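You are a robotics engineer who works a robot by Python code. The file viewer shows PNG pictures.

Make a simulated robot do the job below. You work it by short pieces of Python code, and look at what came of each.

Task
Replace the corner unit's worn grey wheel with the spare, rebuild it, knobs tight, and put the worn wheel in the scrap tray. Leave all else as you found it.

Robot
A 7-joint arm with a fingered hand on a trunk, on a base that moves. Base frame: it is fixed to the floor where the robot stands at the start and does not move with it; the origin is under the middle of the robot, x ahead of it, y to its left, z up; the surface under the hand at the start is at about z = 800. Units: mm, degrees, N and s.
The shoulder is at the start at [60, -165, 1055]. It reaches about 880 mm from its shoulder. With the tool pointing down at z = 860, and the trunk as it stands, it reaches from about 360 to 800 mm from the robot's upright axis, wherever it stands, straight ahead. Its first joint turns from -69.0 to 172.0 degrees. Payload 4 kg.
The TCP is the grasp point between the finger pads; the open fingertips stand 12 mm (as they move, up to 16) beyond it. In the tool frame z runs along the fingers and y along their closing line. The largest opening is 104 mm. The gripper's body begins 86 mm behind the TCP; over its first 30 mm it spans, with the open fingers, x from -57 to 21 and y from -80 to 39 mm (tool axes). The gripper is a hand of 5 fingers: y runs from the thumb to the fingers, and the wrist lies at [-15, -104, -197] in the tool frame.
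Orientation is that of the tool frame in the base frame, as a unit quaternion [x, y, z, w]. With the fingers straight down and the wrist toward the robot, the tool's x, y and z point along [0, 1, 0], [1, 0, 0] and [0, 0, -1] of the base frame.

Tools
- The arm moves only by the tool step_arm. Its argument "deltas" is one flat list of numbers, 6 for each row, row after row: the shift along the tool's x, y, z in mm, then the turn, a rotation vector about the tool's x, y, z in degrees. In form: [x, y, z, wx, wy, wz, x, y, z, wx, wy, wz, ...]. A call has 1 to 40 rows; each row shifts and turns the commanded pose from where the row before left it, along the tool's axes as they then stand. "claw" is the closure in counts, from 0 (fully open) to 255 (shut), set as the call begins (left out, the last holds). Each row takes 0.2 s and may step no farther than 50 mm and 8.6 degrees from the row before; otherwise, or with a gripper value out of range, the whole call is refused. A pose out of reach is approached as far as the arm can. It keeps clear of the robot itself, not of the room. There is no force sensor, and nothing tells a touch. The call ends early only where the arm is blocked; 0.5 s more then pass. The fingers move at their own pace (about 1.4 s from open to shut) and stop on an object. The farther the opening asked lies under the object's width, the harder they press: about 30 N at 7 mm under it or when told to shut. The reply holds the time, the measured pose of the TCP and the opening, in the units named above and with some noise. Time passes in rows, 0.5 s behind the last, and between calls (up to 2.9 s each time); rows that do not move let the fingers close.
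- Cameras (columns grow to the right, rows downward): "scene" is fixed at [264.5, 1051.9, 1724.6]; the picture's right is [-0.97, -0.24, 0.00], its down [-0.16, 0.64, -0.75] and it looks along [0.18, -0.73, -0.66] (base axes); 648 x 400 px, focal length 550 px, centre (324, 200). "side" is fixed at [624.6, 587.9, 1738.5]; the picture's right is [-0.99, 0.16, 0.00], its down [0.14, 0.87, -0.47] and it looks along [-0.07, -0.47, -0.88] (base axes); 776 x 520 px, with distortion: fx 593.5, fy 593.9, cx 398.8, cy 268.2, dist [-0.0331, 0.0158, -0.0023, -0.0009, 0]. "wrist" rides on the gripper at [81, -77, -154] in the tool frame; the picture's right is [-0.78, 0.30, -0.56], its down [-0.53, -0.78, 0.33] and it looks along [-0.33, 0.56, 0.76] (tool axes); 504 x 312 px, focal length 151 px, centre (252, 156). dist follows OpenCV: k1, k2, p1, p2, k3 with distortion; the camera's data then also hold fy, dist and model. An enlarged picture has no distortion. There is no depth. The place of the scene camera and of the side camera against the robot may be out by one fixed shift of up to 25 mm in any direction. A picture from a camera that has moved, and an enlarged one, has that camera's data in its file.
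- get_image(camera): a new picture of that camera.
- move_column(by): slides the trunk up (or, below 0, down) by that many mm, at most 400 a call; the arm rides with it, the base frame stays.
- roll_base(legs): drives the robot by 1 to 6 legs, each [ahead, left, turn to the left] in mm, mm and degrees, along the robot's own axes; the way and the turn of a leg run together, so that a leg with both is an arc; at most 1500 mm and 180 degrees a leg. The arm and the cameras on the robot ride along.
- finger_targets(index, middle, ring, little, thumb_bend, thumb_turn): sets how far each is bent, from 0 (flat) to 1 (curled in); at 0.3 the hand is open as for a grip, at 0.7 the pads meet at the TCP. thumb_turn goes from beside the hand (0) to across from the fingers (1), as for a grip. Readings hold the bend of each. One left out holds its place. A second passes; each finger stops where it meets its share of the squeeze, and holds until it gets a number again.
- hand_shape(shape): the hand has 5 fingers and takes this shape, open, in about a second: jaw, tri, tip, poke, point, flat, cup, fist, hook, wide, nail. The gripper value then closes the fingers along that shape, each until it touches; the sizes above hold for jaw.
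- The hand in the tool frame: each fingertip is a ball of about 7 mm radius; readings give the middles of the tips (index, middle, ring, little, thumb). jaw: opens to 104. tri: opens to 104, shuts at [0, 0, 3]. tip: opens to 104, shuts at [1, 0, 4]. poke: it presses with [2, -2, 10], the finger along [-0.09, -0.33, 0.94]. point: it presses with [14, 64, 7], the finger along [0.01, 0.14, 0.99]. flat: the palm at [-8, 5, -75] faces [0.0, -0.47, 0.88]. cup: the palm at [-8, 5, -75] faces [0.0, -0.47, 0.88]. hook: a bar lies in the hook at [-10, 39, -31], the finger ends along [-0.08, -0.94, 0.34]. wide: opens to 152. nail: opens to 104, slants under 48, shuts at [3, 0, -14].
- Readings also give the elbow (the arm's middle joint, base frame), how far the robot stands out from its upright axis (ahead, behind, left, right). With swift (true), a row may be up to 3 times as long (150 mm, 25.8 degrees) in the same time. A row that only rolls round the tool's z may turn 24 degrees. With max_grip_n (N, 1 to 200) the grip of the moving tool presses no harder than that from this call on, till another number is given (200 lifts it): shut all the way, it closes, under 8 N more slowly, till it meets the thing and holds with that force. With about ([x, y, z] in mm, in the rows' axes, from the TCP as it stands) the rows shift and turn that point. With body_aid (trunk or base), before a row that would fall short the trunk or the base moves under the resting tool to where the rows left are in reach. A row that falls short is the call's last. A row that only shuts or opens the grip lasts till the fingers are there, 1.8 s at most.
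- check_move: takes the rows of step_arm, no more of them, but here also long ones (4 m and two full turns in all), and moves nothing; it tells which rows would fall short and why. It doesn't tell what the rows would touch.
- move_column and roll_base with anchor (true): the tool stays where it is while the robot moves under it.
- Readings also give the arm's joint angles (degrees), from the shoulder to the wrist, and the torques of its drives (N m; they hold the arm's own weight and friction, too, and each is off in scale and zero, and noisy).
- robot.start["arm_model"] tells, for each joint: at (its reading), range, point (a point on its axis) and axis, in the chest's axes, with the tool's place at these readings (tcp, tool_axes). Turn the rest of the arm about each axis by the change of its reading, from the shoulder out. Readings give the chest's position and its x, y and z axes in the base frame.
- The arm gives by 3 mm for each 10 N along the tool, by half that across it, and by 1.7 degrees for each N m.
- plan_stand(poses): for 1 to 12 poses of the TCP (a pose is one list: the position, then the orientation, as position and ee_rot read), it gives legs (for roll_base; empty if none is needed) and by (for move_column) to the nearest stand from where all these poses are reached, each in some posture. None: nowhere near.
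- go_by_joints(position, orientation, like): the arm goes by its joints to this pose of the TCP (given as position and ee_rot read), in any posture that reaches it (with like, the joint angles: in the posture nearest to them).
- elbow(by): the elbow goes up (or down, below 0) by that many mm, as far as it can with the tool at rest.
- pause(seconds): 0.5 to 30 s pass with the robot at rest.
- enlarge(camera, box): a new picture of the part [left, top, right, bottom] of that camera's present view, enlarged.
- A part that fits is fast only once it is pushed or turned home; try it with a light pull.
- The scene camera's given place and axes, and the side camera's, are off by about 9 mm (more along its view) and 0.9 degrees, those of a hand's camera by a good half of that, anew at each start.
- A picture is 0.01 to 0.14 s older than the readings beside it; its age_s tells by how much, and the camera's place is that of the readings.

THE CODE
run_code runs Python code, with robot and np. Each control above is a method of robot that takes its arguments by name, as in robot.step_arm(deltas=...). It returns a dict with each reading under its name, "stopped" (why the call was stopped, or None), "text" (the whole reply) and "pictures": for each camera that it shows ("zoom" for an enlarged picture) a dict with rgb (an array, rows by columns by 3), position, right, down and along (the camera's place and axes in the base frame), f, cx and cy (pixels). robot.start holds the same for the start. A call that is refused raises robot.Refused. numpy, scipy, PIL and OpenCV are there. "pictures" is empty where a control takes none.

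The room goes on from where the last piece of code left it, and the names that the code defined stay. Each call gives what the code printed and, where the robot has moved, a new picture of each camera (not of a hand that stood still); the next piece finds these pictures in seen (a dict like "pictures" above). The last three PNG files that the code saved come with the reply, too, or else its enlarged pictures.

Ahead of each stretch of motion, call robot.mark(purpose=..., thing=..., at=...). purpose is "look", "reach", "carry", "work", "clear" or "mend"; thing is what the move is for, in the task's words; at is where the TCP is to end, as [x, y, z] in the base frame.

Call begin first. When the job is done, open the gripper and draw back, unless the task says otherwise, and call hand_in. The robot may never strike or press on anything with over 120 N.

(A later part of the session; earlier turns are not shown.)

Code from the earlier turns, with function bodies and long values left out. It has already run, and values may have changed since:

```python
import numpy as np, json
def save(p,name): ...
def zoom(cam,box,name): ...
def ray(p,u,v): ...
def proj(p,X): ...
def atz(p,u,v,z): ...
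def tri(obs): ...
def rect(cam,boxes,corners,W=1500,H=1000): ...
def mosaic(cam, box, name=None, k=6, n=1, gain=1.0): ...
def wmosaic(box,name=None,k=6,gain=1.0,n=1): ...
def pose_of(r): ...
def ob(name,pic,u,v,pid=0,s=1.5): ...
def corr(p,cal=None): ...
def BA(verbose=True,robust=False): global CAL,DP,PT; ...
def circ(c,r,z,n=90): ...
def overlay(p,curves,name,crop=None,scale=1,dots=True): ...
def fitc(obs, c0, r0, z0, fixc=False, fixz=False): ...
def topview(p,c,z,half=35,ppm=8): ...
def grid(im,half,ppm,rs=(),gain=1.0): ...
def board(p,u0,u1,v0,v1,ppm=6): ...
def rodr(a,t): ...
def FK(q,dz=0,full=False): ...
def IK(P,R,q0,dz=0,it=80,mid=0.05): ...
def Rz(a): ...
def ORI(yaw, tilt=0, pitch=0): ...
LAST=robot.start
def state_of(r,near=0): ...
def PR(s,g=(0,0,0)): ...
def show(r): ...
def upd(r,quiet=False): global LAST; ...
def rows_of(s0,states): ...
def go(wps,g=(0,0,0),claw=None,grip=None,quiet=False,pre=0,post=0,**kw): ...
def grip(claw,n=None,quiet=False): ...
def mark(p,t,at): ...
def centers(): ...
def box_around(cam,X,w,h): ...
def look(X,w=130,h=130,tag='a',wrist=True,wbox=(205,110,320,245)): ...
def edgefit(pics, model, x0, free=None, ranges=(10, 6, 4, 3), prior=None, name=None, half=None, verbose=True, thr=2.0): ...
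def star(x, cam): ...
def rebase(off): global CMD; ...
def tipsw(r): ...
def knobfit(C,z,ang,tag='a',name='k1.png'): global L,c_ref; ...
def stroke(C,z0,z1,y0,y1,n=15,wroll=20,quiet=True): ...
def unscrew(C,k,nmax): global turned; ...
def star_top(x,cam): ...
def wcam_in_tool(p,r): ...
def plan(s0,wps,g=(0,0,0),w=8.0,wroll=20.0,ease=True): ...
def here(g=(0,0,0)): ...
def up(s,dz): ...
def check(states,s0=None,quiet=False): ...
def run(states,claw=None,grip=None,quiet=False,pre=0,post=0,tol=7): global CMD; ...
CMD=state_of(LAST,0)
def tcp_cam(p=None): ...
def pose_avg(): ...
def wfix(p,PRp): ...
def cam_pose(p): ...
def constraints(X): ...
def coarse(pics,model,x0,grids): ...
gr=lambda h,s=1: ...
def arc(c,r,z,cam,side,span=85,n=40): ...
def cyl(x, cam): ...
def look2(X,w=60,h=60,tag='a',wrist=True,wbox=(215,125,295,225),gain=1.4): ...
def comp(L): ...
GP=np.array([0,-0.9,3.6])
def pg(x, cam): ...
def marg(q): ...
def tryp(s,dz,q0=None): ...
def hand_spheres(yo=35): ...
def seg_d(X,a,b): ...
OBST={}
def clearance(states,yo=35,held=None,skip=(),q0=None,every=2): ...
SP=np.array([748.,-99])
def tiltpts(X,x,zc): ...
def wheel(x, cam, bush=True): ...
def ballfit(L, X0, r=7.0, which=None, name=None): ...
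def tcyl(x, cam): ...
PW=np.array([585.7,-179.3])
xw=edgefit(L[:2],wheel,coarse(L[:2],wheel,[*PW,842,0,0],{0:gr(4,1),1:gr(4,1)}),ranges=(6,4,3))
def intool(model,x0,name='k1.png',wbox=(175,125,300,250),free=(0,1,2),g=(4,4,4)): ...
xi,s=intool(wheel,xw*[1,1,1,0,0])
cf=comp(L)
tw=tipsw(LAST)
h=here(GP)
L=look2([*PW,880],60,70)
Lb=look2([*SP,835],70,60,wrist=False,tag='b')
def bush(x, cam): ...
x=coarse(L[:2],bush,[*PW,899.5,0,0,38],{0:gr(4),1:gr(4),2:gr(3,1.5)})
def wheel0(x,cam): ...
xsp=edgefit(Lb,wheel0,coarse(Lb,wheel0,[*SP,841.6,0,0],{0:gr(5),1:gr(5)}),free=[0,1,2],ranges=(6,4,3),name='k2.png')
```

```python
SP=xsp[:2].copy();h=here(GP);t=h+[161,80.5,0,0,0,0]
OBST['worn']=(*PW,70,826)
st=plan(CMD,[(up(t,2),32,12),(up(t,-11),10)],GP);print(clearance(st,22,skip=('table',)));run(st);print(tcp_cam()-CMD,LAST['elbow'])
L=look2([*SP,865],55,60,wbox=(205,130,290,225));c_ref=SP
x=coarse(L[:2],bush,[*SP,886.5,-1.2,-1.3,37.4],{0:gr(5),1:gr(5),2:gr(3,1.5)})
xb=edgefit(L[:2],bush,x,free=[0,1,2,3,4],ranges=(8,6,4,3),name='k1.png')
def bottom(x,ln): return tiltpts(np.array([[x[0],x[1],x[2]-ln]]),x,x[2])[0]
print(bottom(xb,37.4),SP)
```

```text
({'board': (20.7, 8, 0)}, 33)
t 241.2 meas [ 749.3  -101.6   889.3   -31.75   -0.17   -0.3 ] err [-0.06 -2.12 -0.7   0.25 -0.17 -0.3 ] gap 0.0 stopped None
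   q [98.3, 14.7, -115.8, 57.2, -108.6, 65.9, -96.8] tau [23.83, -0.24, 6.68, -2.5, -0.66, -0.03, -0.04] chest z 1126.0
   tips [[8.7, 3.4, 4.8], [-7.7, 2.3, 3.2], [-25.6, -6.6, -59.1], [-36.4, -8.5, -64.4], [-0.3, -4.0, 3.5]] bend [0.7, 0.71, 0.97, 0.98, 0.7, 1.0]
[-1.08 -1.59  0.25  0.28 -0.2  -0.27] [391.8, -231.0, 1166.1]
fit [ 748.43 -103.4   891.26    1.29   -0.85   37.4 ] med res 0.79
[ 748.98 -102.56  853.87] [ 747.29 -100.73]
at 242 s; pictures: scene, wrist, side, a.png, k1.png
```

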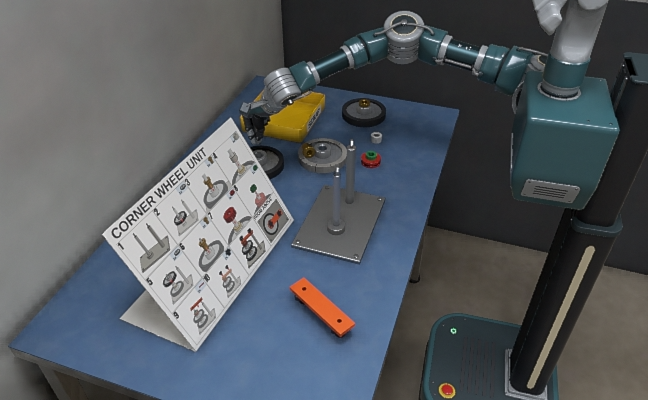

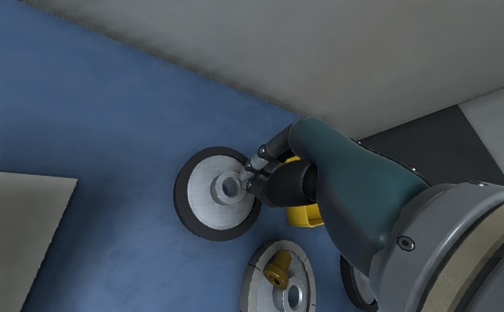

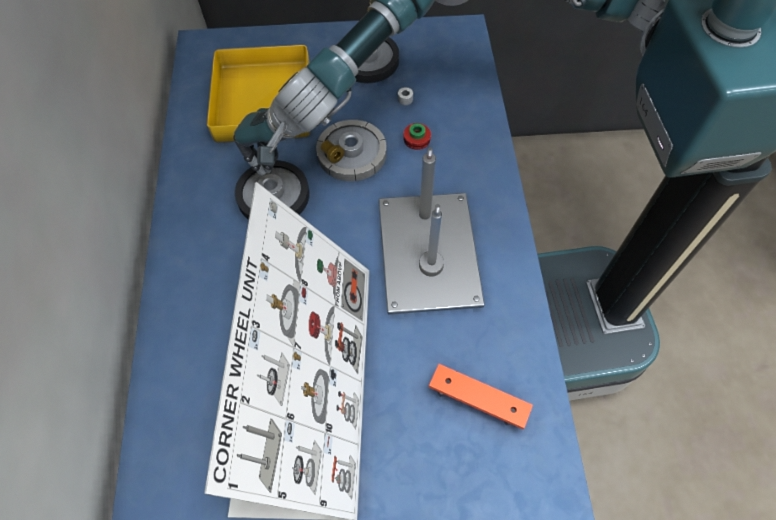

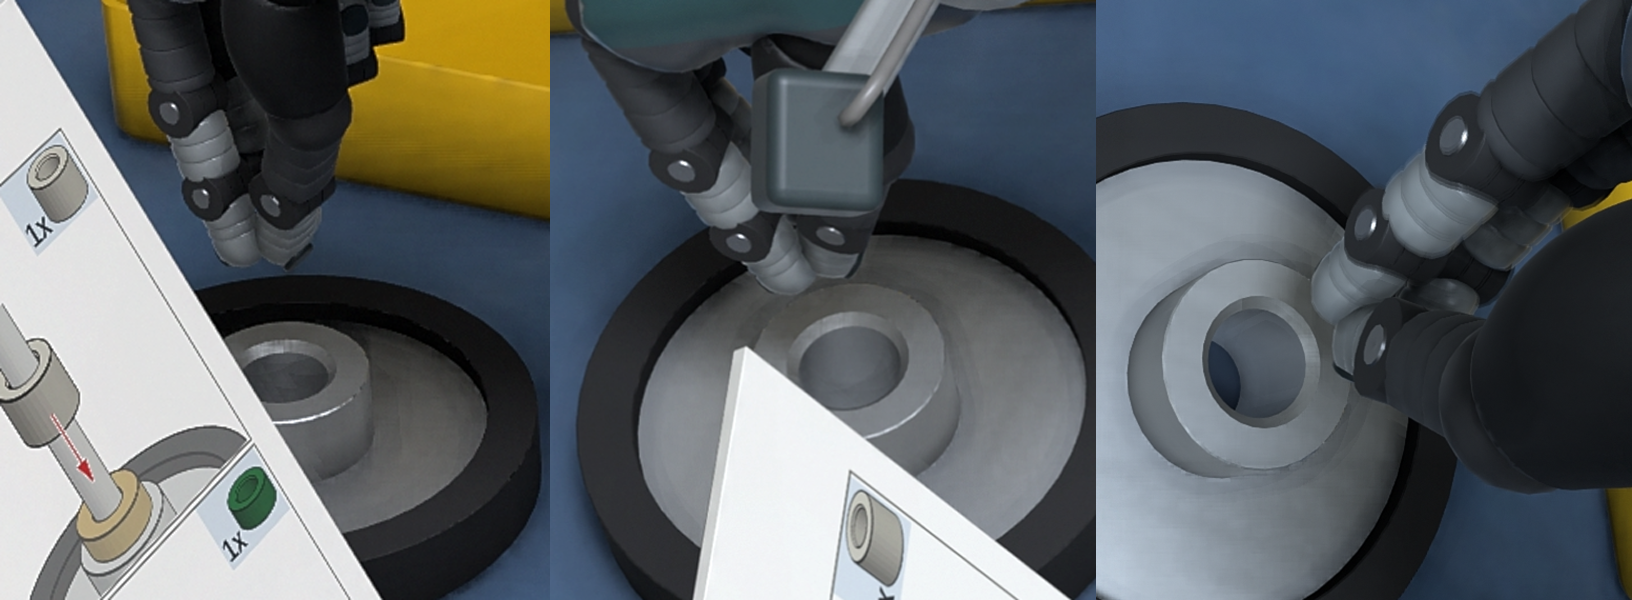

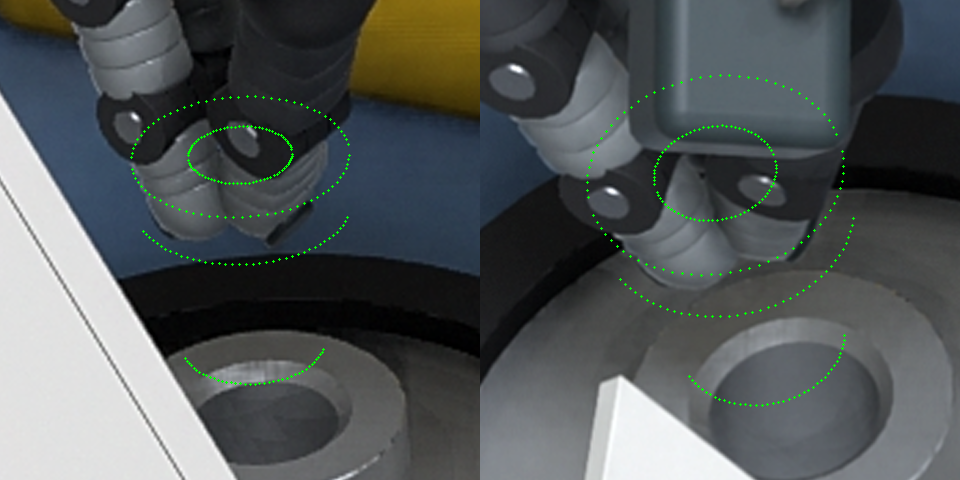

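```python
Lb=look2([612,-165,835],60,55,wbox=(240,230,325,310),tag='b',gain=1.7)
```

```text
at 242 s; pictures: b.png
```

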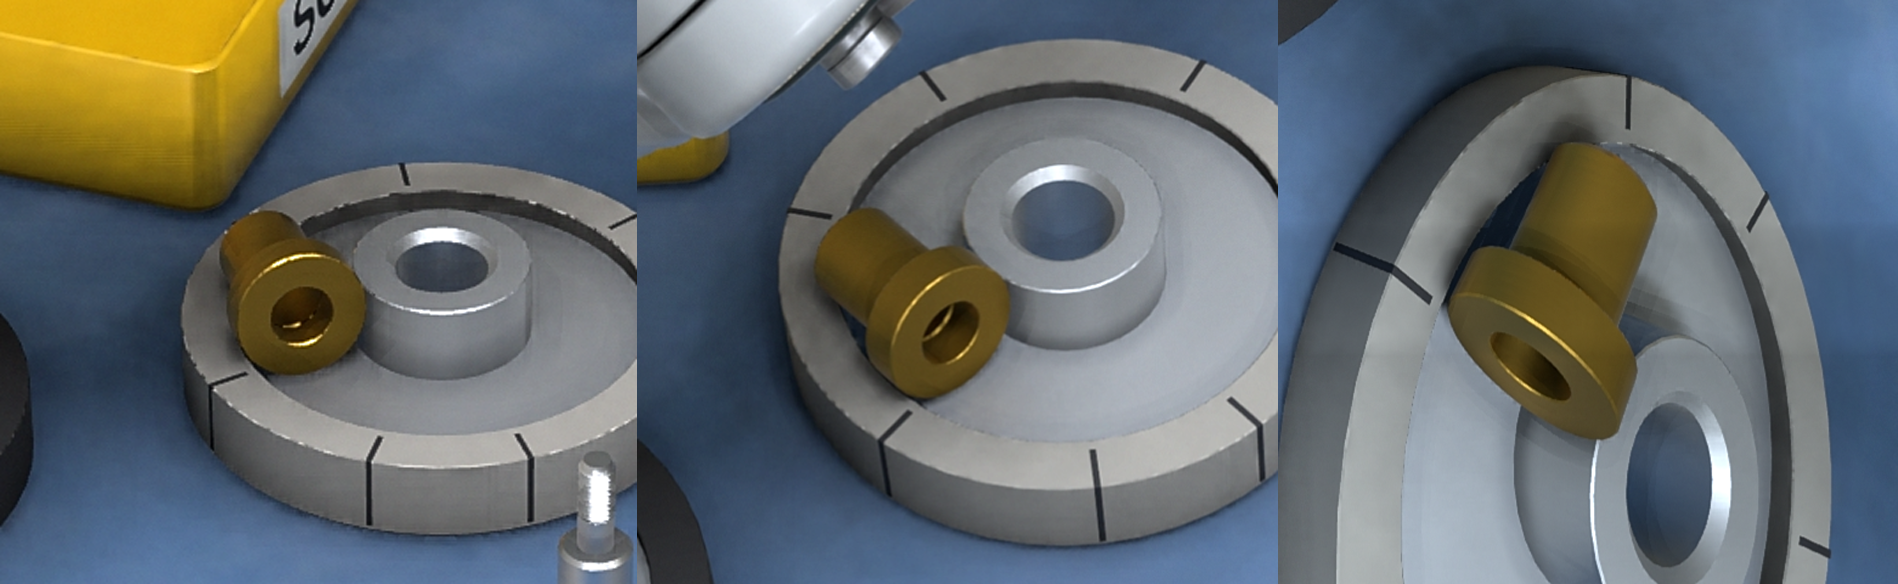

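```python
def axv(az,el): return np.array([np.cos(np.radians(el))*np.cos(np.radians(az)),np.cos(np.radians(el))*np.sin(np.radians(az)),np.sin(np.radians(el))])
def bushg(x,cam): # centre of flange face, heading and elevation of the axis from body to flange
    o=np.array(x[:3]);b=axv(x[3],x[4]);v=cam-c3_ref;e1=v-b*(v@b);e1/=np.linalg.norm(e1);e2=np.cross(b,e1)
    def ar(r,s,a0,span,n=36):
        a=np.radians(a0+np.linspace(-span,span,n));return o-b*s+r*(np.cos(a)[:,None]*e1+np.sin(a)[:,None]*e2)
    ln=lambda sg:o-np.linspace(20,36,14)[:,None]*b+sg*11.8*e2
    return [ar(17.8,.3,180,88),ar(17.8,.4,0,88),ar(17.8,9.7,0,80),ar(8.5,0,0,178,40),ar(11.8,37.7,0,80),ln(1),ln(-1)]
cf=comp(Lb);o=tri([cf(302,315),cf(950,332)]);print(o)
c3_ref=o[0]
x=coarse(Lb[:2],bushg,[*o[0],115,10],{0:gr(1),1:gr(1),3:gr(16,4),4:gr(8,4)})
xg=edgefit(Lb[:2],bushg,x,ranges=(8,6,4,3),name='k1.png')
c_ref=PW;xw=edgefit(Lb[:2],lambda x,c:wheel0(x,c),[585,-181.2,841.6,0,0],free=[0,1,2],ranges=(8,6,4,3));PW=xw[:2].copy()
b=axv(*xg[3:5])
for s_ in(0,5,10,15,20,25,30,38):
    p=xg[:3]-b*s_;print(s_,p,'radial',np.linalg.norm(p[:2]-PW).round(1),'over disc',(p[2]-(xw[2]-22)).round(1))
```

```text
(array([ 615.  , -152.02,  838.52]), [0.1, 0.1])
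fit [ 614.88 -151.32  839.14  122.81    6.6 ] med res 0.47
fit [ 584.7  -181.06  841.88    0.      0.  ] med res 0.48
0 [ 614.88 -151.32  839.14] radial 42.4 over disc 19.3
5 [ 617.57 -155.49  838.56] radial 41.6 over disc 18.7
10 [ 620.27 -159.66  837.99] radial 41.5 over disc 18.1
15 [ 622.96 -163.84  837.41] radial 42.0 over disc 17.5
20 [ 625.65 -168.01  836.84] radial 43.0 over disc 17.0
25 [ 628.34 -172.19  836.26] radial 44.5 over disc 16.4
30 [ 631.03 -176.36  835.69] radial 46.6 over disc 15.8
38 [ 635.34 -183.04  834.77] radial 50.7 over disc 14.9
at 242 s; pictures: k1.png
```

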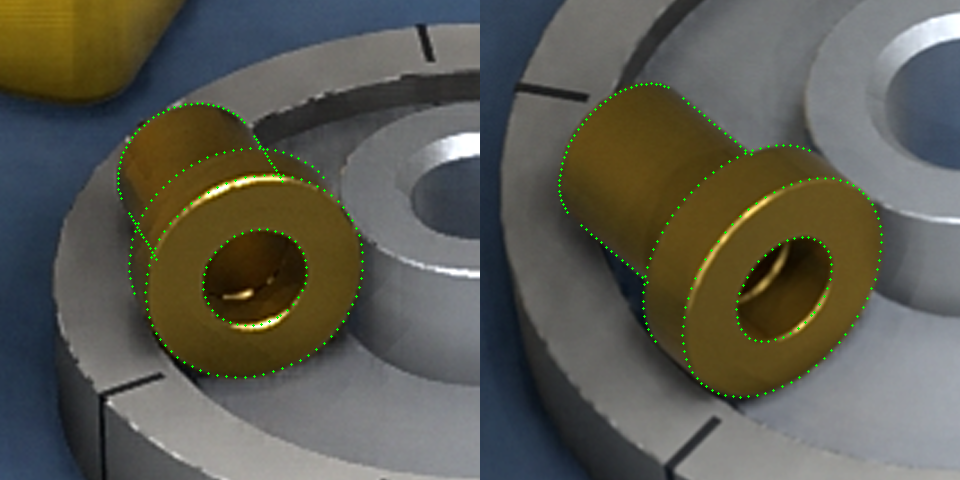

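```python
Q=np.array([565.,-310])
OBST['worn']=(*PW,70,826);OBST['wornhub']=(*PW,23.5,842);OBST['spare']=(*SP,70,826);OBST['pulley']=(449,-201,28,832)
qn=np.array(LAST['joint angles'])
for y in(33,15,0,-20,-40):
    for t in(-25,-35):
        s=[*Q,822,y,t,0];q,e=tryp(s,70);print(y,t,q.round(),round(marg(q)),round(e),clearance([s],25,q0=q)[0])
for y in(-20,-40,-60,-80):
    s=[*SP,856,y,50,0];q,e=tryp(s,70);print('spare',y,q.round(),round(marg(q)),round(e),clearance([s],25,q0=q)[0])
for y in(-57,-90,-110):
    s=[*Q,822,y,0,10];q,e=tryp(s,70);print('lay',y,q.round(),round(marg(q)),round(e),clearance([s],25,q0=q)[0])
```

```text
33 -25 [  94.   70. -115.  108. -136.   38. -158.] 14 0 {'table': (6.2, 0, 20), 'upper': (40.0, 0, 13), 'spacer': (48.6, 0, 12), 'worn': (18.5, 0, 21), 'wornhub': (52.7, 0, 22)}
33 -35 [  85.   70. -108.  112. -153.   46. -151.] 11 0 {'table': (5.2, 0, 20), 'pulley': (54.0, 0, 0), 'upper': (40.6, 0, 14), 'spacer': (43.0, 0, 12), 'worn': (14.6, 0, 22), 'wornhub': (45.3, 0, 23)}
15 -25 [  85.   66. -105.  109. -144.   56. -138.] 20 0 {'table': (6.2, 0, 20), 'upper': (47.1, 0, 14), 'spacer': (48.6, 0, 12), 'worn': (27.0, 0, 22), 'wornhub': (58.3, 0, 23)}
15 -35 [  86.   62. -109.  111. -154.   64. -134.] 10 0 {'table': (5.2, 0, 20), 'pulley': (50.8, 0, 0), 'upper': (46.7, 0, 14), 'spacer': (45.9, 0, 12), 'worn': (20.2, 0, 22), 'wornhub': (48.3, 0, 23)}
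0 -25 [  87.   61. -107.  107. -144.   68. -124.] 20 0 {'table': (6.2, 0, 20), 'upper': (53.3, 0, 14), 'spacer': (51.9, 0, 13), 'worn': (35.8, 0, 22)}
0 -35 [  90.   55. -114.  107. -148.   76. -121.] 16 0 {'table': (5.2, 0, 20), 'pulley': (59.3, 0, 0), 'upper': (52.8, 0, 14), 'spacer': (52.0, 0, 13), 'worn': (29.2, 0, 22), 'wornhub': (55.5, 0, 8)}
-20 -25 [  90.   53. -111.  101. -138.   81. -107.] 26 0 {'table': (6.2, 0, 20), 'upper': (52.7, 0, 24), 'spacer': (59.4, 0, 13), 'worn': (41.9, 0, 13)}
-20 -35 [  93.   46. -117.   98. -137.   87. -108.] 27 0 {'table': (5.2, 0, 20), 'upper': (52.9, 0, 24), 'worn': (36.7, 0, 12), 'wornhub': (57.0, 0, 0)}
-40 -25 [  93.   45. -114.   93. -127.   90.  -94.] 25 0 {'table': (6.2, 0, 20), 'upper': (44.1, 0, 24), 'worn': (30.3, 0, 13), 'wornhub': (56.8, 0, 11)}
-40 -35 [  93.   38. -119.   87. -124.   95.  -98.] 20 0 {'table': (5.2, 0, 20), 'upper': (44.3, 0, 24), 'worn': (26.4, 0, 12), 'wornhub': (44.2, 0, 11)}
spare -20 [  71.   40.  -86.   72. -119.   20.  -97.] 45 0 {'table': (38.1, 0, 24), 'spare': (13.5, 0, 24)}
spare -40 [  71.   38.  -86.   81. -158.   41.  -48.] 6 0 {'table': (38.1, 0, 24), 'worn': (50.8, 0, 10), 'spare': (13.5, 0, 24)}
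spare -60 [  91.   27. -119.   82. -154.   58.  -11.] 10 0 {'post': (49.7, 0, 5), 'table': (38.1, 0, 24), 'worn': (40.3, 0, 10), 'wornhub': (57.5, 0, 7), 'spare': (13.5, 0, 24)}
spare -80 [  92.   16. -121.   74. -142.   75.   -2.] 22 0 {'post': (33.2, 0, 5), 'table': (38.1, 0, 24), 'worn': (40.2, 0, 10), 'spare': (13.5, 0, 24)}
lay -57 [  87.   57. -101.   95. -120.   81.  -79.] 34 0 {'table': (5.3, 0, 20), 'upper': (28.1, 0, 15), 'upperhub': (54.5, 0, 17), 'worn': (34.5, 0, 13)}
lay -90 [  91.   50. -108.   88. -109.   91.  -50.] 24 0 {'table': (5.3, 0, 20), 'upper': (19.2, 0, 25), 'upperhub': (54.7, 0, 26), 'spacer': (59.0, 0, 17), 'worn': (26.3, 0, 13)}
lay -110 [  93.   46. -111.   81. -100.   94.  -34.] 21 0 {'table': (5.3, 0, 20), 'upper': (20.1, 0, 21), 'upperhub': (54.9, 0, 22), 'spacer': (51.1, 0, 17), 'worn': (26.6, 0, 13)}
at 242 s; pictures: none, as the robot has not moved
```

```python
bq=axv(*xg[3:5]);CB=xg[:3]-19*bq;Y1=xg[3]-180
mark('mend','brass bush',[*CB[:2],842])
r=robot.hand_shape(shape='tip');upd(r)
GT=np.array([0.5,-1.0,3.5]);rebase([-1.5,-1.3,0.3,0.3,-0.15,-0.3])
st=plan(CMD,[([*CB[:2]+[10,5],888,Y1+3,0,2],32,15),([*CB[:2],856,Y1,0,3],12)],GT);print(clearance(st,40,skip=('table',)))
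run(st,claw=115);print(tcp_cam()-CMD)
L=look2([*CB[:2],850],60,60,gain=1.6)
P,R=pose_of(LAST);print(np.array(LAST['fingertips'])@R.T+P)
```

```text
t 242.7 meas [ 749.3  -101.8   889.6   -31.75   -0.07   -0.36] err [-0.06 -2.32 -0.4   0.25 -0.07 -0.36] gap 91.1 stopped None
   q [98.3, 14.7, -115.8, 57.3, -108.6, 65.9, -96.8] tau [23.39, -0.46, 6.66, -2.73, -0.6, -0.02, -0.13] chest z 1126.0
   tips [[1.6, 56.0, 3.6], [-9.9, -5.5, -44.1], [-25.0, -6.3, -58.4], [-35.8, -7.6, -63.3], [-0.7, -56.4, 3.2]] bend [0.33, 0.92, 0.97, 0.97, 0.34, 0.98]
({'board': (25.4, 0, 0), 'worn': (20.4, 8, 24), 'wornhub': (24.3, 8, 14), 'spare': (53.3, 2, 20)}, 28)
t 245.2 meas [ 626.3  -168.7   859.7   -57.35    0.4     2.99] err [ 0.97 -0.26  0.26 -0.16  0.4  -0.01] gap 57.4 stopped None
   q [103.6, 29.3, -121.0, 87.0, -108.6, 80.8, -61.5] tau [19.77, -1.23, 7.74, -2.33, -0.57, 0.35, -0.13] chest z 1123.1
   tips [[-0.1, 34.9, 4.1], [-8.7, -4.0, -46.9], [-25.5, -7.1, -54.9], [-35.3, -7.9, -61.3], [0.3, -36.0, 2.9]] bend [0.48, 0.93, 0.95, 0.96, 0.48, 1.0]
[-0.03  1.93  0.14 -0.3   0.41  0.04]
[[ 644.94 -197.9   853.78]
 [ 617.86 -172.27  906.68]
 [ 602.23 -179.11  914.72]
 [ 593.69 -184.03  921.08]
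 [ 607.08 -138.14  858.68]]
at 245 s; pictures: scene, wrist, side, a.png
```

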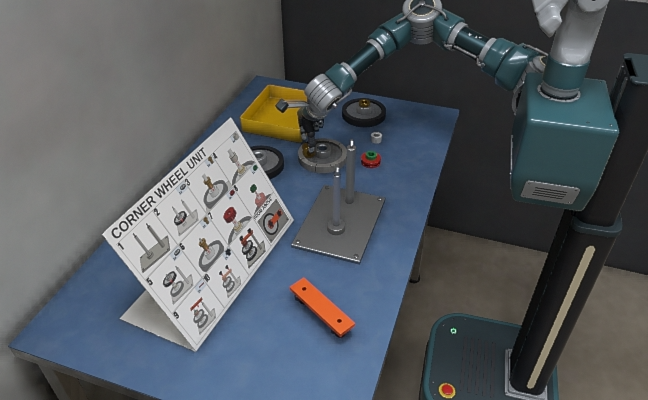

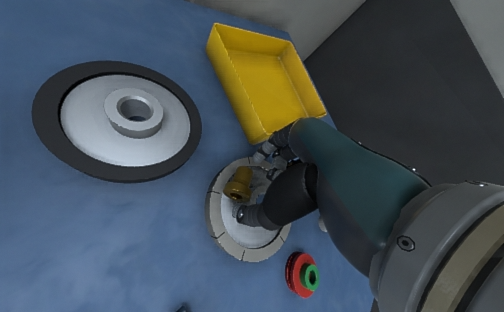

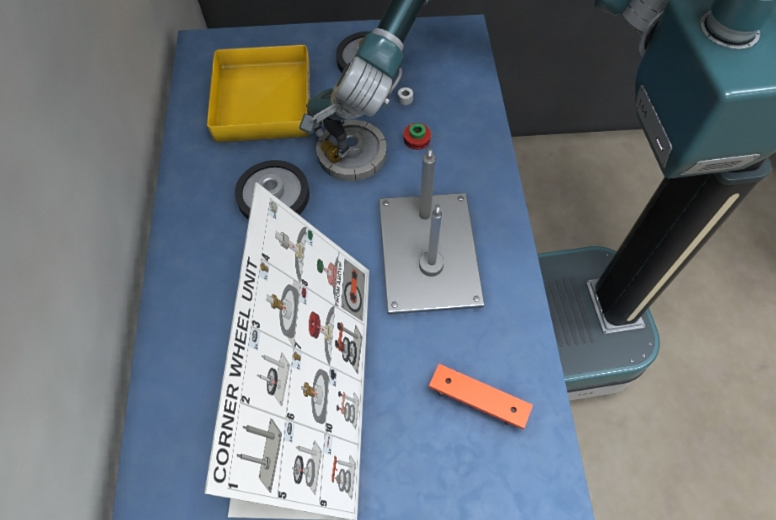

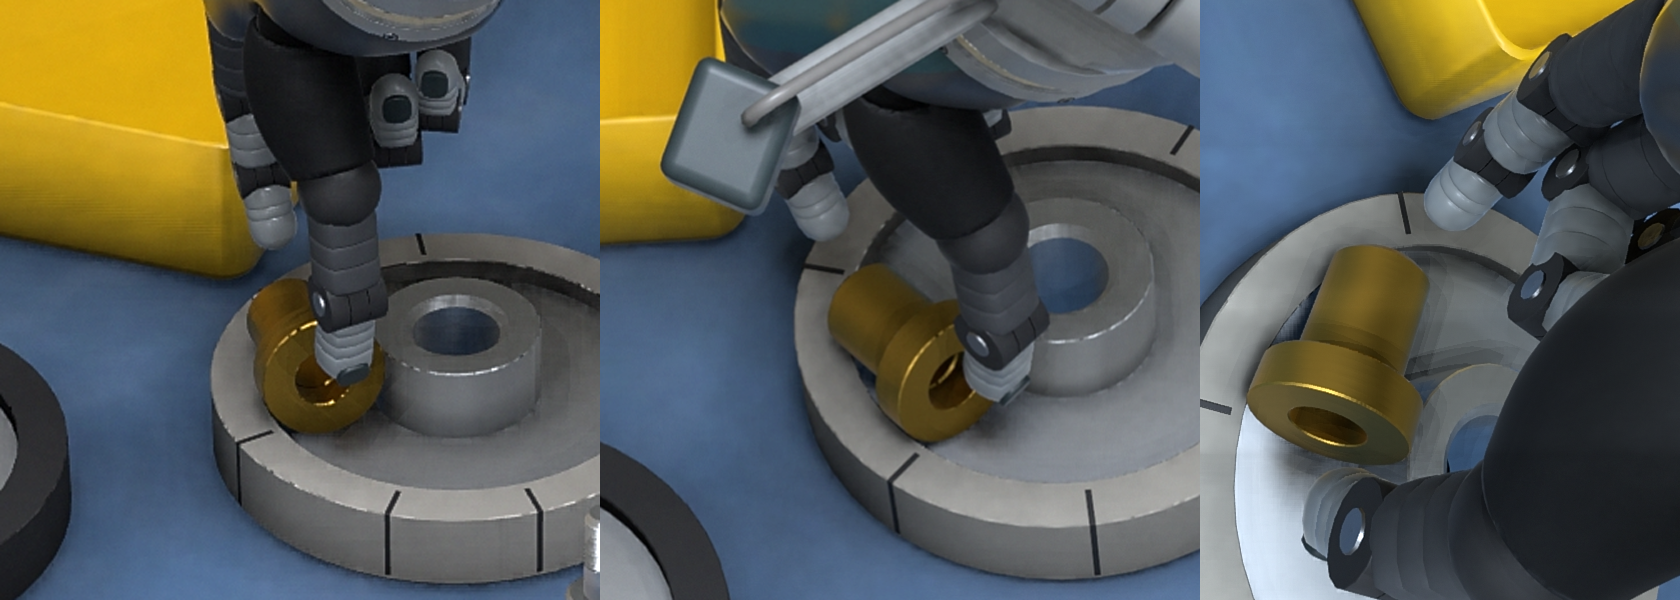

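```python
cf=comp(L);a=tri([cf(271,227),cf(824,215)]);b=tri([cf(344,358),cf(995,376)]);print(a,b)
mid=(a[0]+b[0])/2;print('mid by stereo',mid,'bush centre',CB,'dir',np.degrees(np.arctan2(*(a[0]-b[0])[1::-1])))
c3_ref=xg[:3];s=pose_avg()
xi=edgefit([L[2]],bushg,coarse([L[2]],bushg,xg,{0:gr(3),1:gr(3),2:gr(3,1.5)}),free=[0,1,2],ranges=(8,6,4,3),name='k1.png')
print('bush by wrist - grasp centre',xi[:3]-19*bq-(s[:3]+ORI(*s[3:])@[0.1,-.55,3.5]),'by stereo',CB-mid)
```

```text
(array([ 642.34, -194.29,  856.47]), [0.5, 0.5]) (array([ 604.71, -136.36,  857.37]), [0.2, 0.2])
mid by stereo [ 623.53 -165.32  856.92] bush centre [ 625.11 -167.18  836.95] dir -56.99236672327596
fit [ 616.79 -151.17  838.4   122.81    6.6 ] med res 0.47
bush by wrist - grasp centre [  1.51  -0.11 -19.96] by stereo [  1.58  -1.85 -19.97]
at 245 s; pictures: k1.png
```

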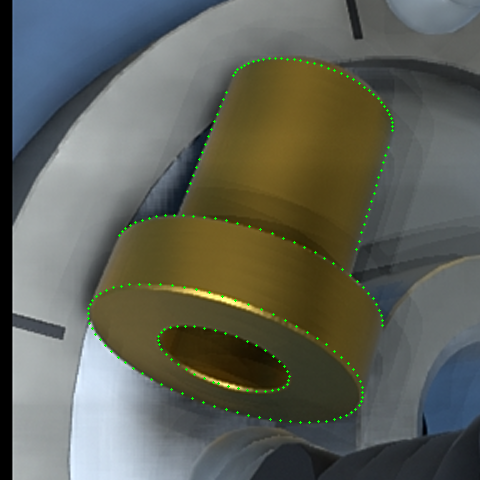

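```python
go([(CMD+[1.5,-1.0,-19.2,0,0,0],7)],quiet=True)
grip(255,8)
L=look2([*CB[:2],840],55,55,gain=1.7)
```

```text
t 248.5 meas [ 628.2  -169.6   840.    -57.35    0.48    2.85] err [ 1.37 -0.16 -0.24 -0.16  0.48 -0.15] gap 28.8 stopped None
   q [101.6, 28.7, -121.5, 85.8, -109.8, 79.3, -60.9] tau [21.29, -1.06, 7.86, -2.03, -0.63, 0.46, -0.12] chest z 1123.1
   tips [[0.6, 18.0, 4.2], [-9.5, -4.2, -53.0], [-24.4, -6.7, -59.7], [-35.9, -7.4, -66.4], [0.0, -23.1, 2.3]] bend [0.61, 0.96, 0.98, 0.99, 0.57, 1.0]
at 248 s; pictures: scene, wrist, side, a.png
```

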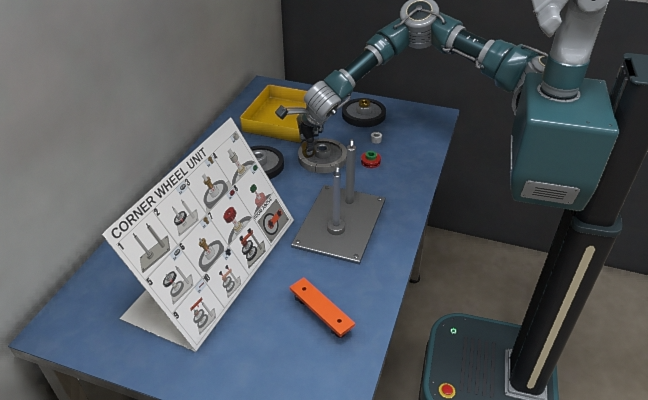

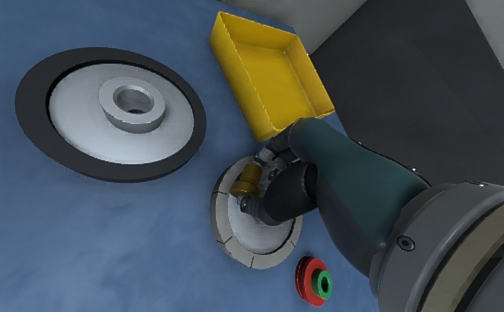

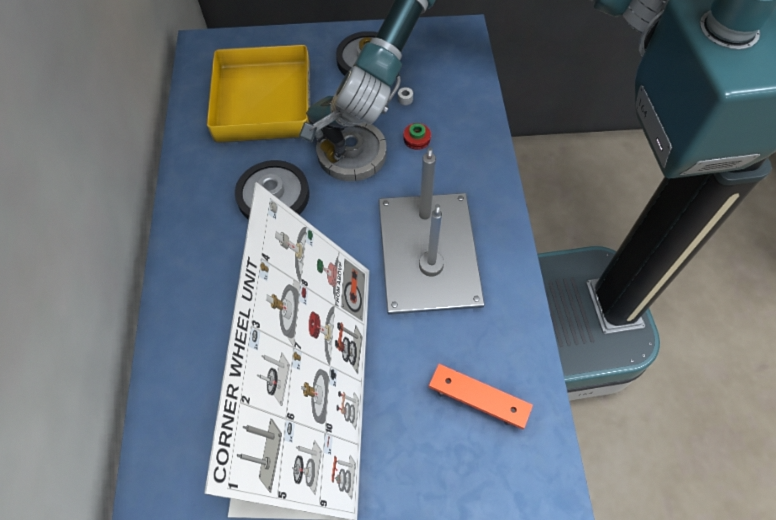

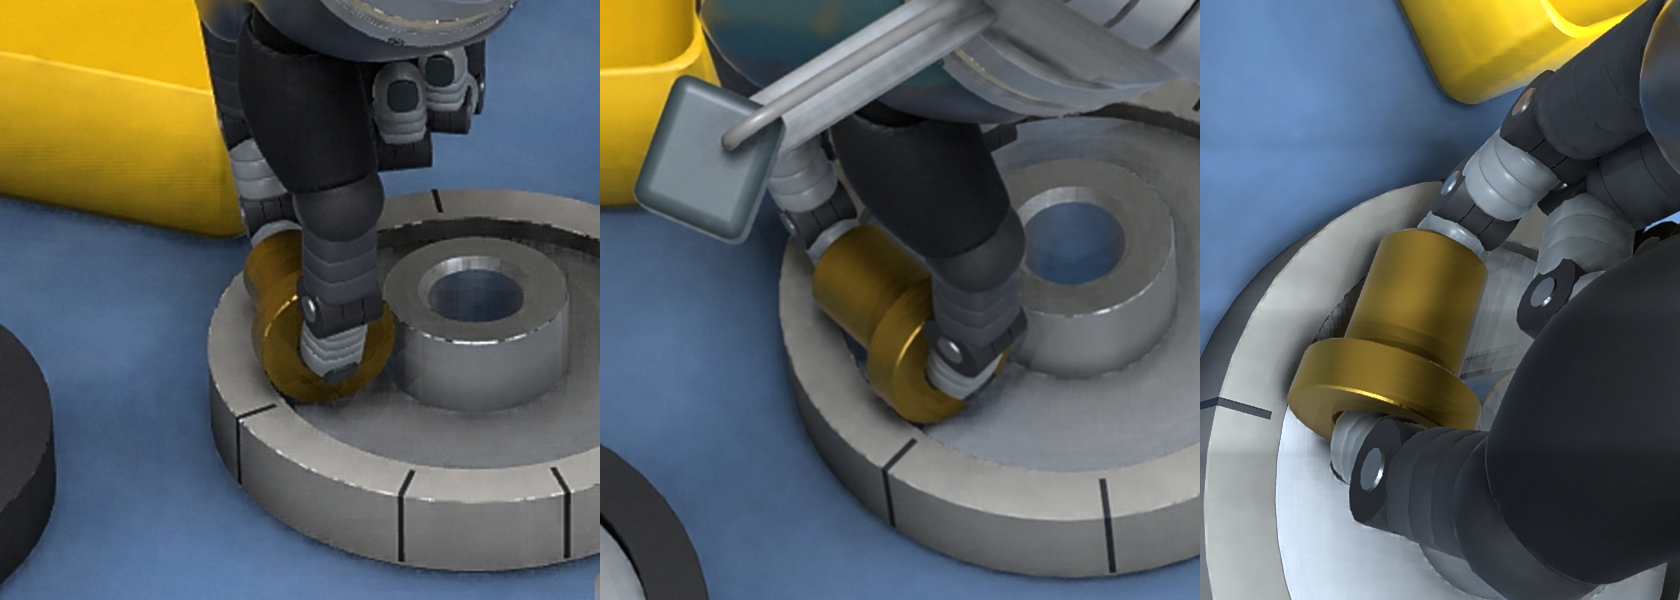

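```python
h=here(GT)
go([(up(h,5)+[1,0.6,0,0,0,0],4,3),(up(h,33)+[2,1.3,0,0,0,0],9)],GT,claw=255,grip=10)
L=look2([*CB[:2],870],55,55,gain=1.7)
c3_ref=xg[:3]+[2,1,34]
xi=edgefit([L[2]],bushg,coarse([L[2]],bushg,[*c3_ref,xg[3],3],{0:gr(3),1:gr(3),2:gr(3,1.5),4:gr(8,4)}),ranges=(8,6,4,3),name='k1.png')
s=pose_avg();P,R=PR(s);print('face in tool',R.T@(xi[:3]-P),'axis in tool',R.T@axv(*xi[3:5]))
```

```text
t 250.3 meas [ 629.4  -166.7   874.2   -57.24    0.37    2.88] err [ 0.57  1.44  0.96 -0.05  0.37 -0.12] gap 27.8 stopped None
   q [104.6, 29.2, -120.1, 86.4, -107.7, 81.9, -62.9] tau [20.83, -0.87, 7.6, -2.31, -0.54, 0.43, -0.1] chest z 1123.1
   tips [[-0.9, 18.7, 4.8], [-8.9, -2.0, -58.7], [-23.9, -5.8, -64.9], [-37.1, -5.5, -69.7], [0.0, -23.0, 2.5]] bend [0.62, 1.0, 1.0, 1.0, 0.58, 1.0]
fit [ 618.52 -148.26  875.49  122.81    4.33] med res 0.53
face in tool [  0.61 -21.27   0.08] axis in tool [-0.   -1.   -0.03]
at 250 s; pictures: scene, wrist, side, a.png, k1.png
```

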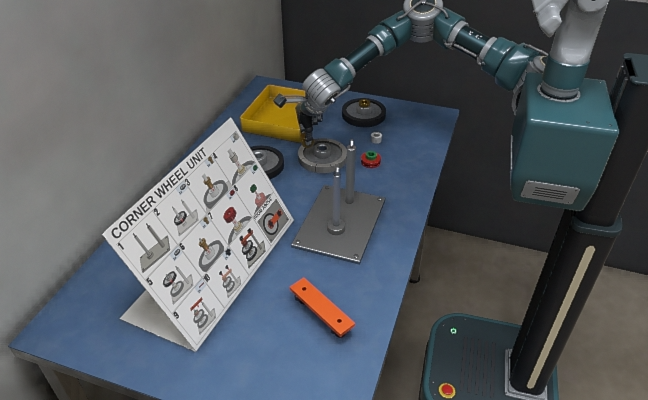

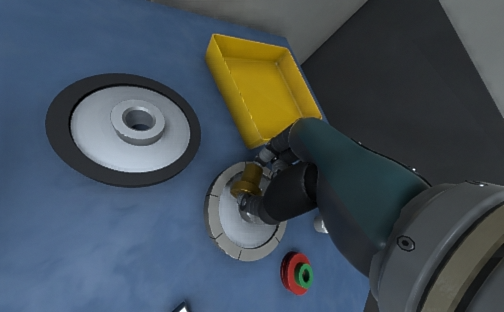

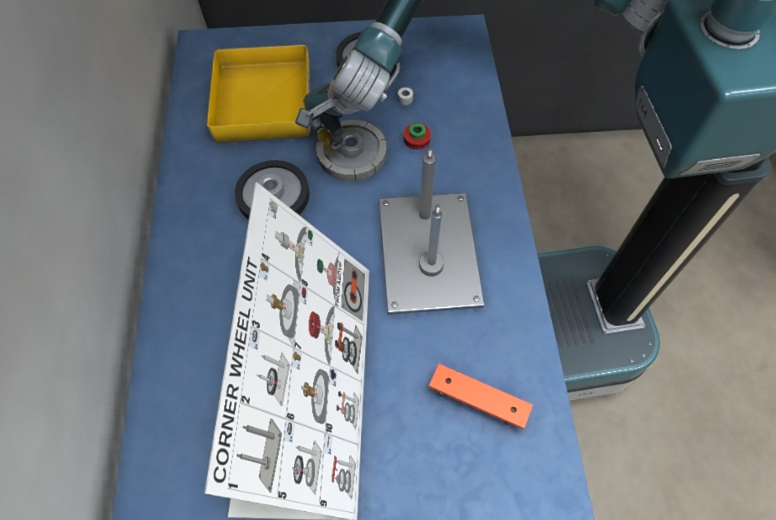

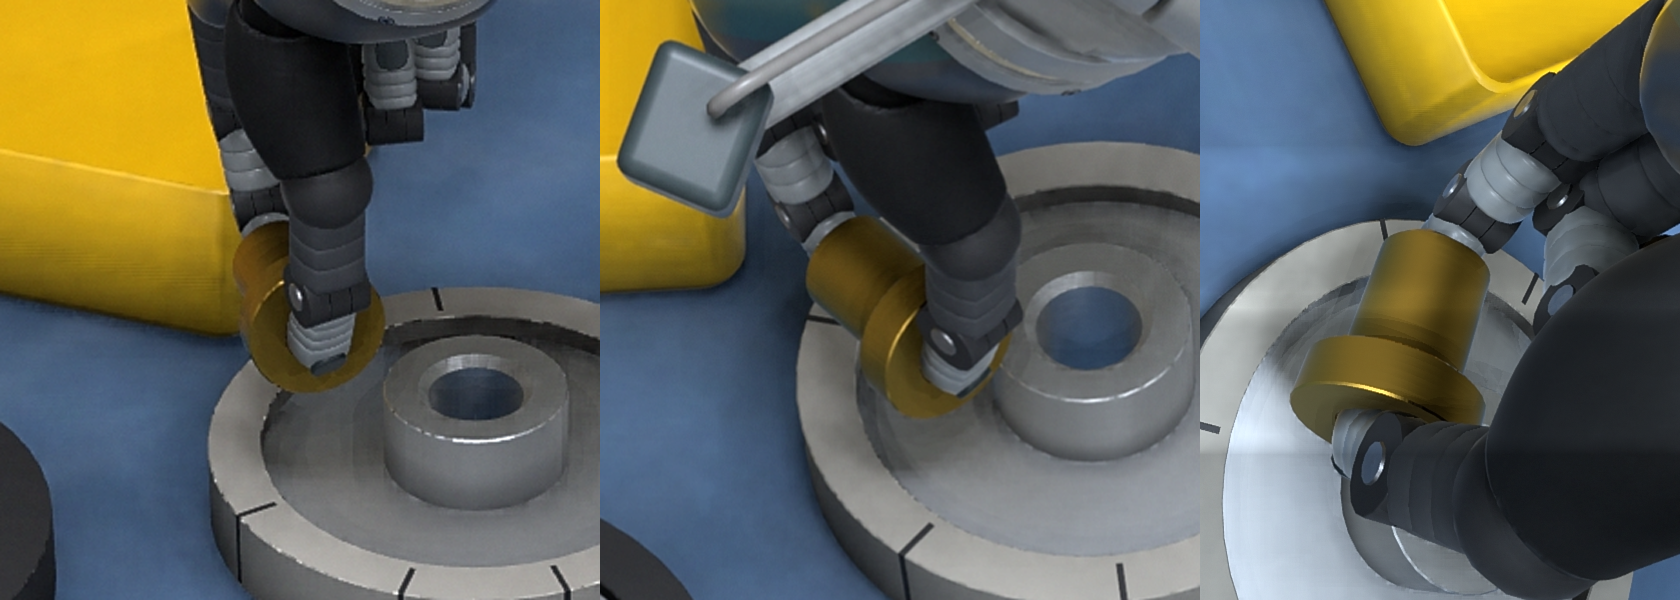

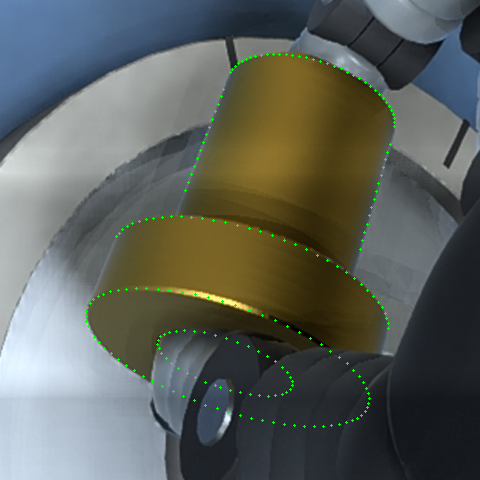

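```python
gm=np.array([0.6,-2.3,0.6]);Y1=-95;Q=np.array([568.,-312])
h=here(gm)
st=plan(CMD,[([600,-235,878,-72,0,5],25,30),([*Q,872,Y1,0,7],25,20),([*Q,832,Y1,0,7],14,6),([*Q,818.5,Y1,0,7],4)],gm);print(clearance(st,21,skip=('table',)))
mark('mend','brass bush',st[-1]);run(st);print(tcp_cam()-CMD)
L=look2([*Q,822],55,55,gain=1.7)
c3_ref=np.array([*Q,818.5])+19*axv(Y1+180,8.5)
xi=edgefit([L[2]],bushg,coarse([L[2]],bushg,[*c3_ref,Y1+180,8.5],{0:gr(4),1:gr(4),2:gr(3,1.5)}),ranges=(8,6,4,3))
xi2=edgefit(L[:2],bushg,coarse(L[:2],bushg,[*c3_ref,Y1+180,8.5],{0:gr(4),1:gr(4),2:gr(3,1.5)}),free=[0,1,2],ranges=(6,4,3),name='k1.png')
```

```text
({'upper': (19.8, 13, 25), 'upperhub': (54.6, 13, 26), 'spacer': (57.7, 13, 17), 'worn': (28.8, 13, 13), 'wornhub': (24.4, 1, 14)}, 20)
t 253.3 meas [ 568.4  -314.2   817.7   -94.96    0.26    7.36] err [ 1.2   0.09 -1.12  0.04  0.26  0.36] gap 27.6 stopped None
   q [100.3, 44.6, -122.9, 85.9, -102.0, 86.3, -42.5] tau [17.65, -2.18, 7.12, -1.95, -0.22, 0.53, -0.15] chest z 1124.1
   tips [[-0.9, 18.7, 4.8], [-8.9, -2.0, -58.7], [-23.9, -5.8, -64.9], [-37.1, -5.5, -69.7], [1.3, -21.5, 1.5]] bend [0.62, 1.0, 1.0, 1.0, 0.58, 1.0]
[ 0.9   0.6  -1.03  0.03  0.06  0.25]
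fit [ 570.55 -293.71  820.14   84.64   10.18] med res 0.41
fit [ 568.83 -291.94  821.73   85.      8.5 ] med res 0.49
at 253 s; pictures: scene, wrist, side, a.png, k1.png
```

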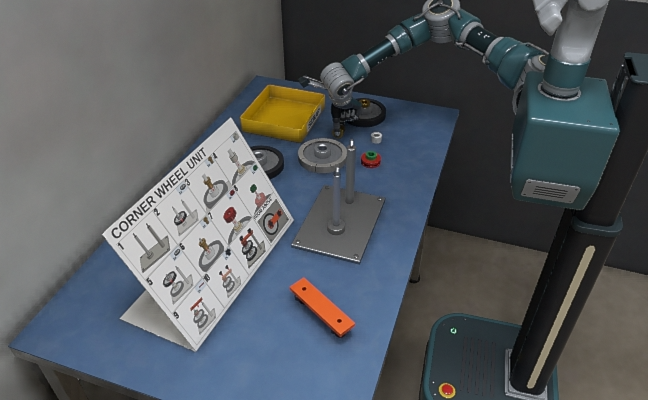

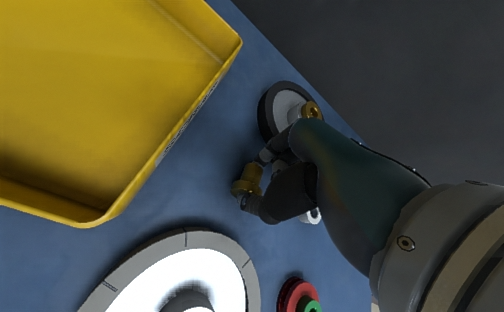

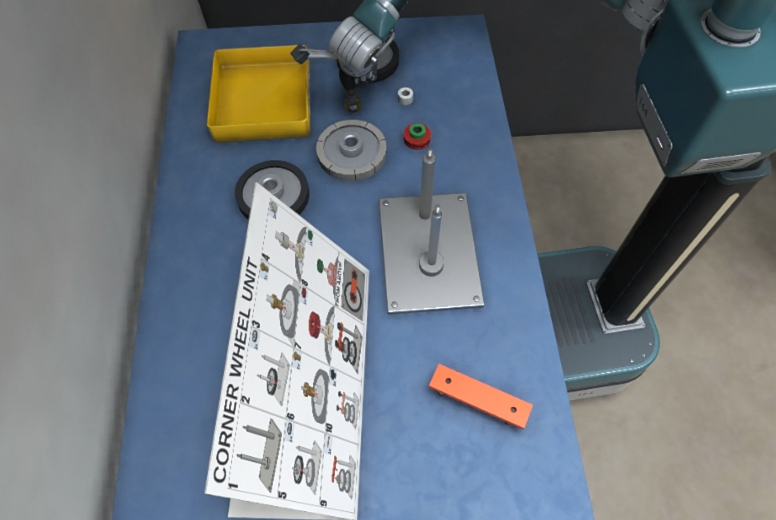

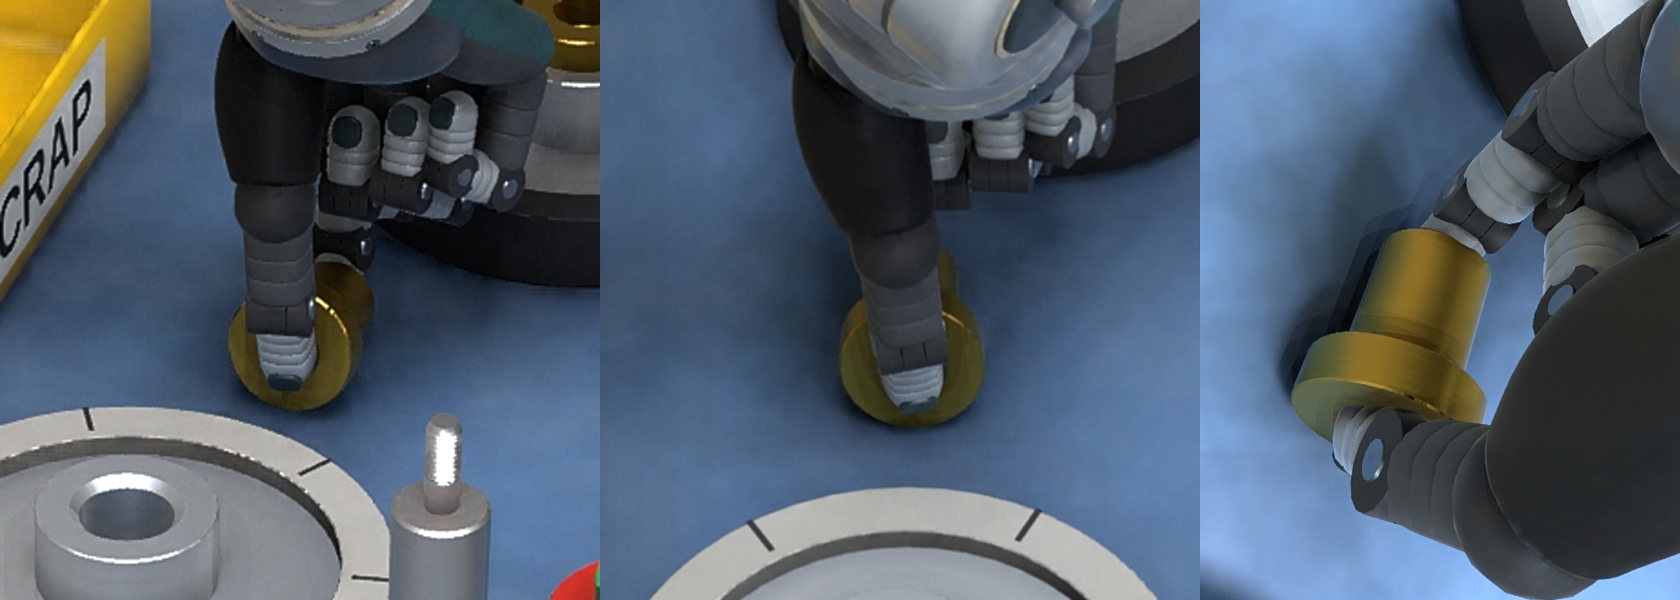

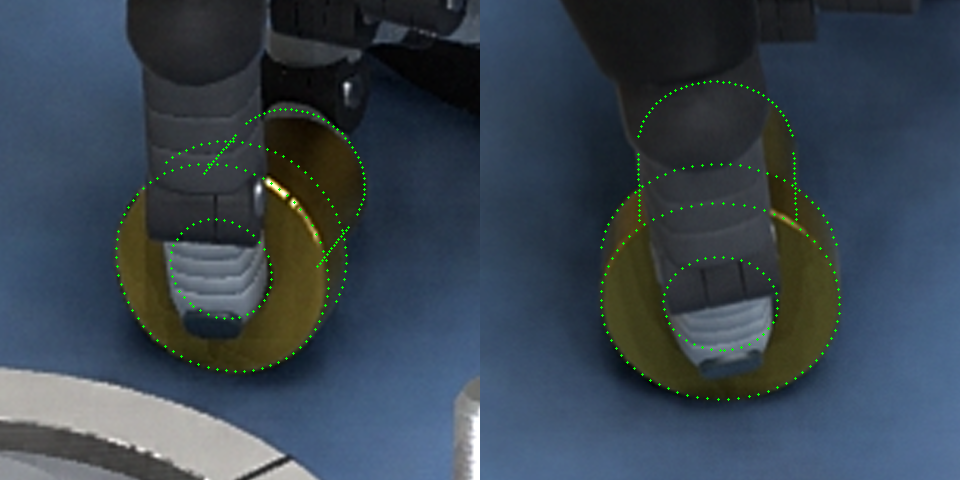

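```python
grip(255,2,quiet=True);grip(125)
L=look2([*Q,822],55,55,gain=1.7)
xi=edgefit([L[2]],bushg,coarse([L[2]],bushg,[*xi[:2],821,xi[3],12.5],{0:gr(6,1.5),1:gr(6,1.5),3:gr(12,4)}),ranges=(8,6,4,3),name='k1.png')
```

```text
t 255.8 meas [ 568.7  -314.5   817.3   -94.95    0.14    7.35] err [ 1.5  -0.21 -1.52  0.05  0.14  0.35] gap 53.4 stopped None
   q [100.3, 44.6, -122.9, 85.8, -102.0, 86.3, -42.6] tau [19.02, -1.81, 7.27, -1.52, -0.31, 0.54, -0.04] chest z 1124.0
   tips [[0.2, 33.3, 3.9], [-8.4, -2.9, -47.9], [-24.5, -7.2, -56.4], [-37.0, -8.3, -63.1], [-0.1, -34.7, 2.6]] bend [0.49, 0.93, 0.96, 0.97, 0.49, 1.0]
fit [ 572.68 -294.32  820.89   83.43   11.93] med res 0.49
at 256 s; pictures: scene, wrist, side, a.png, k1.png
```

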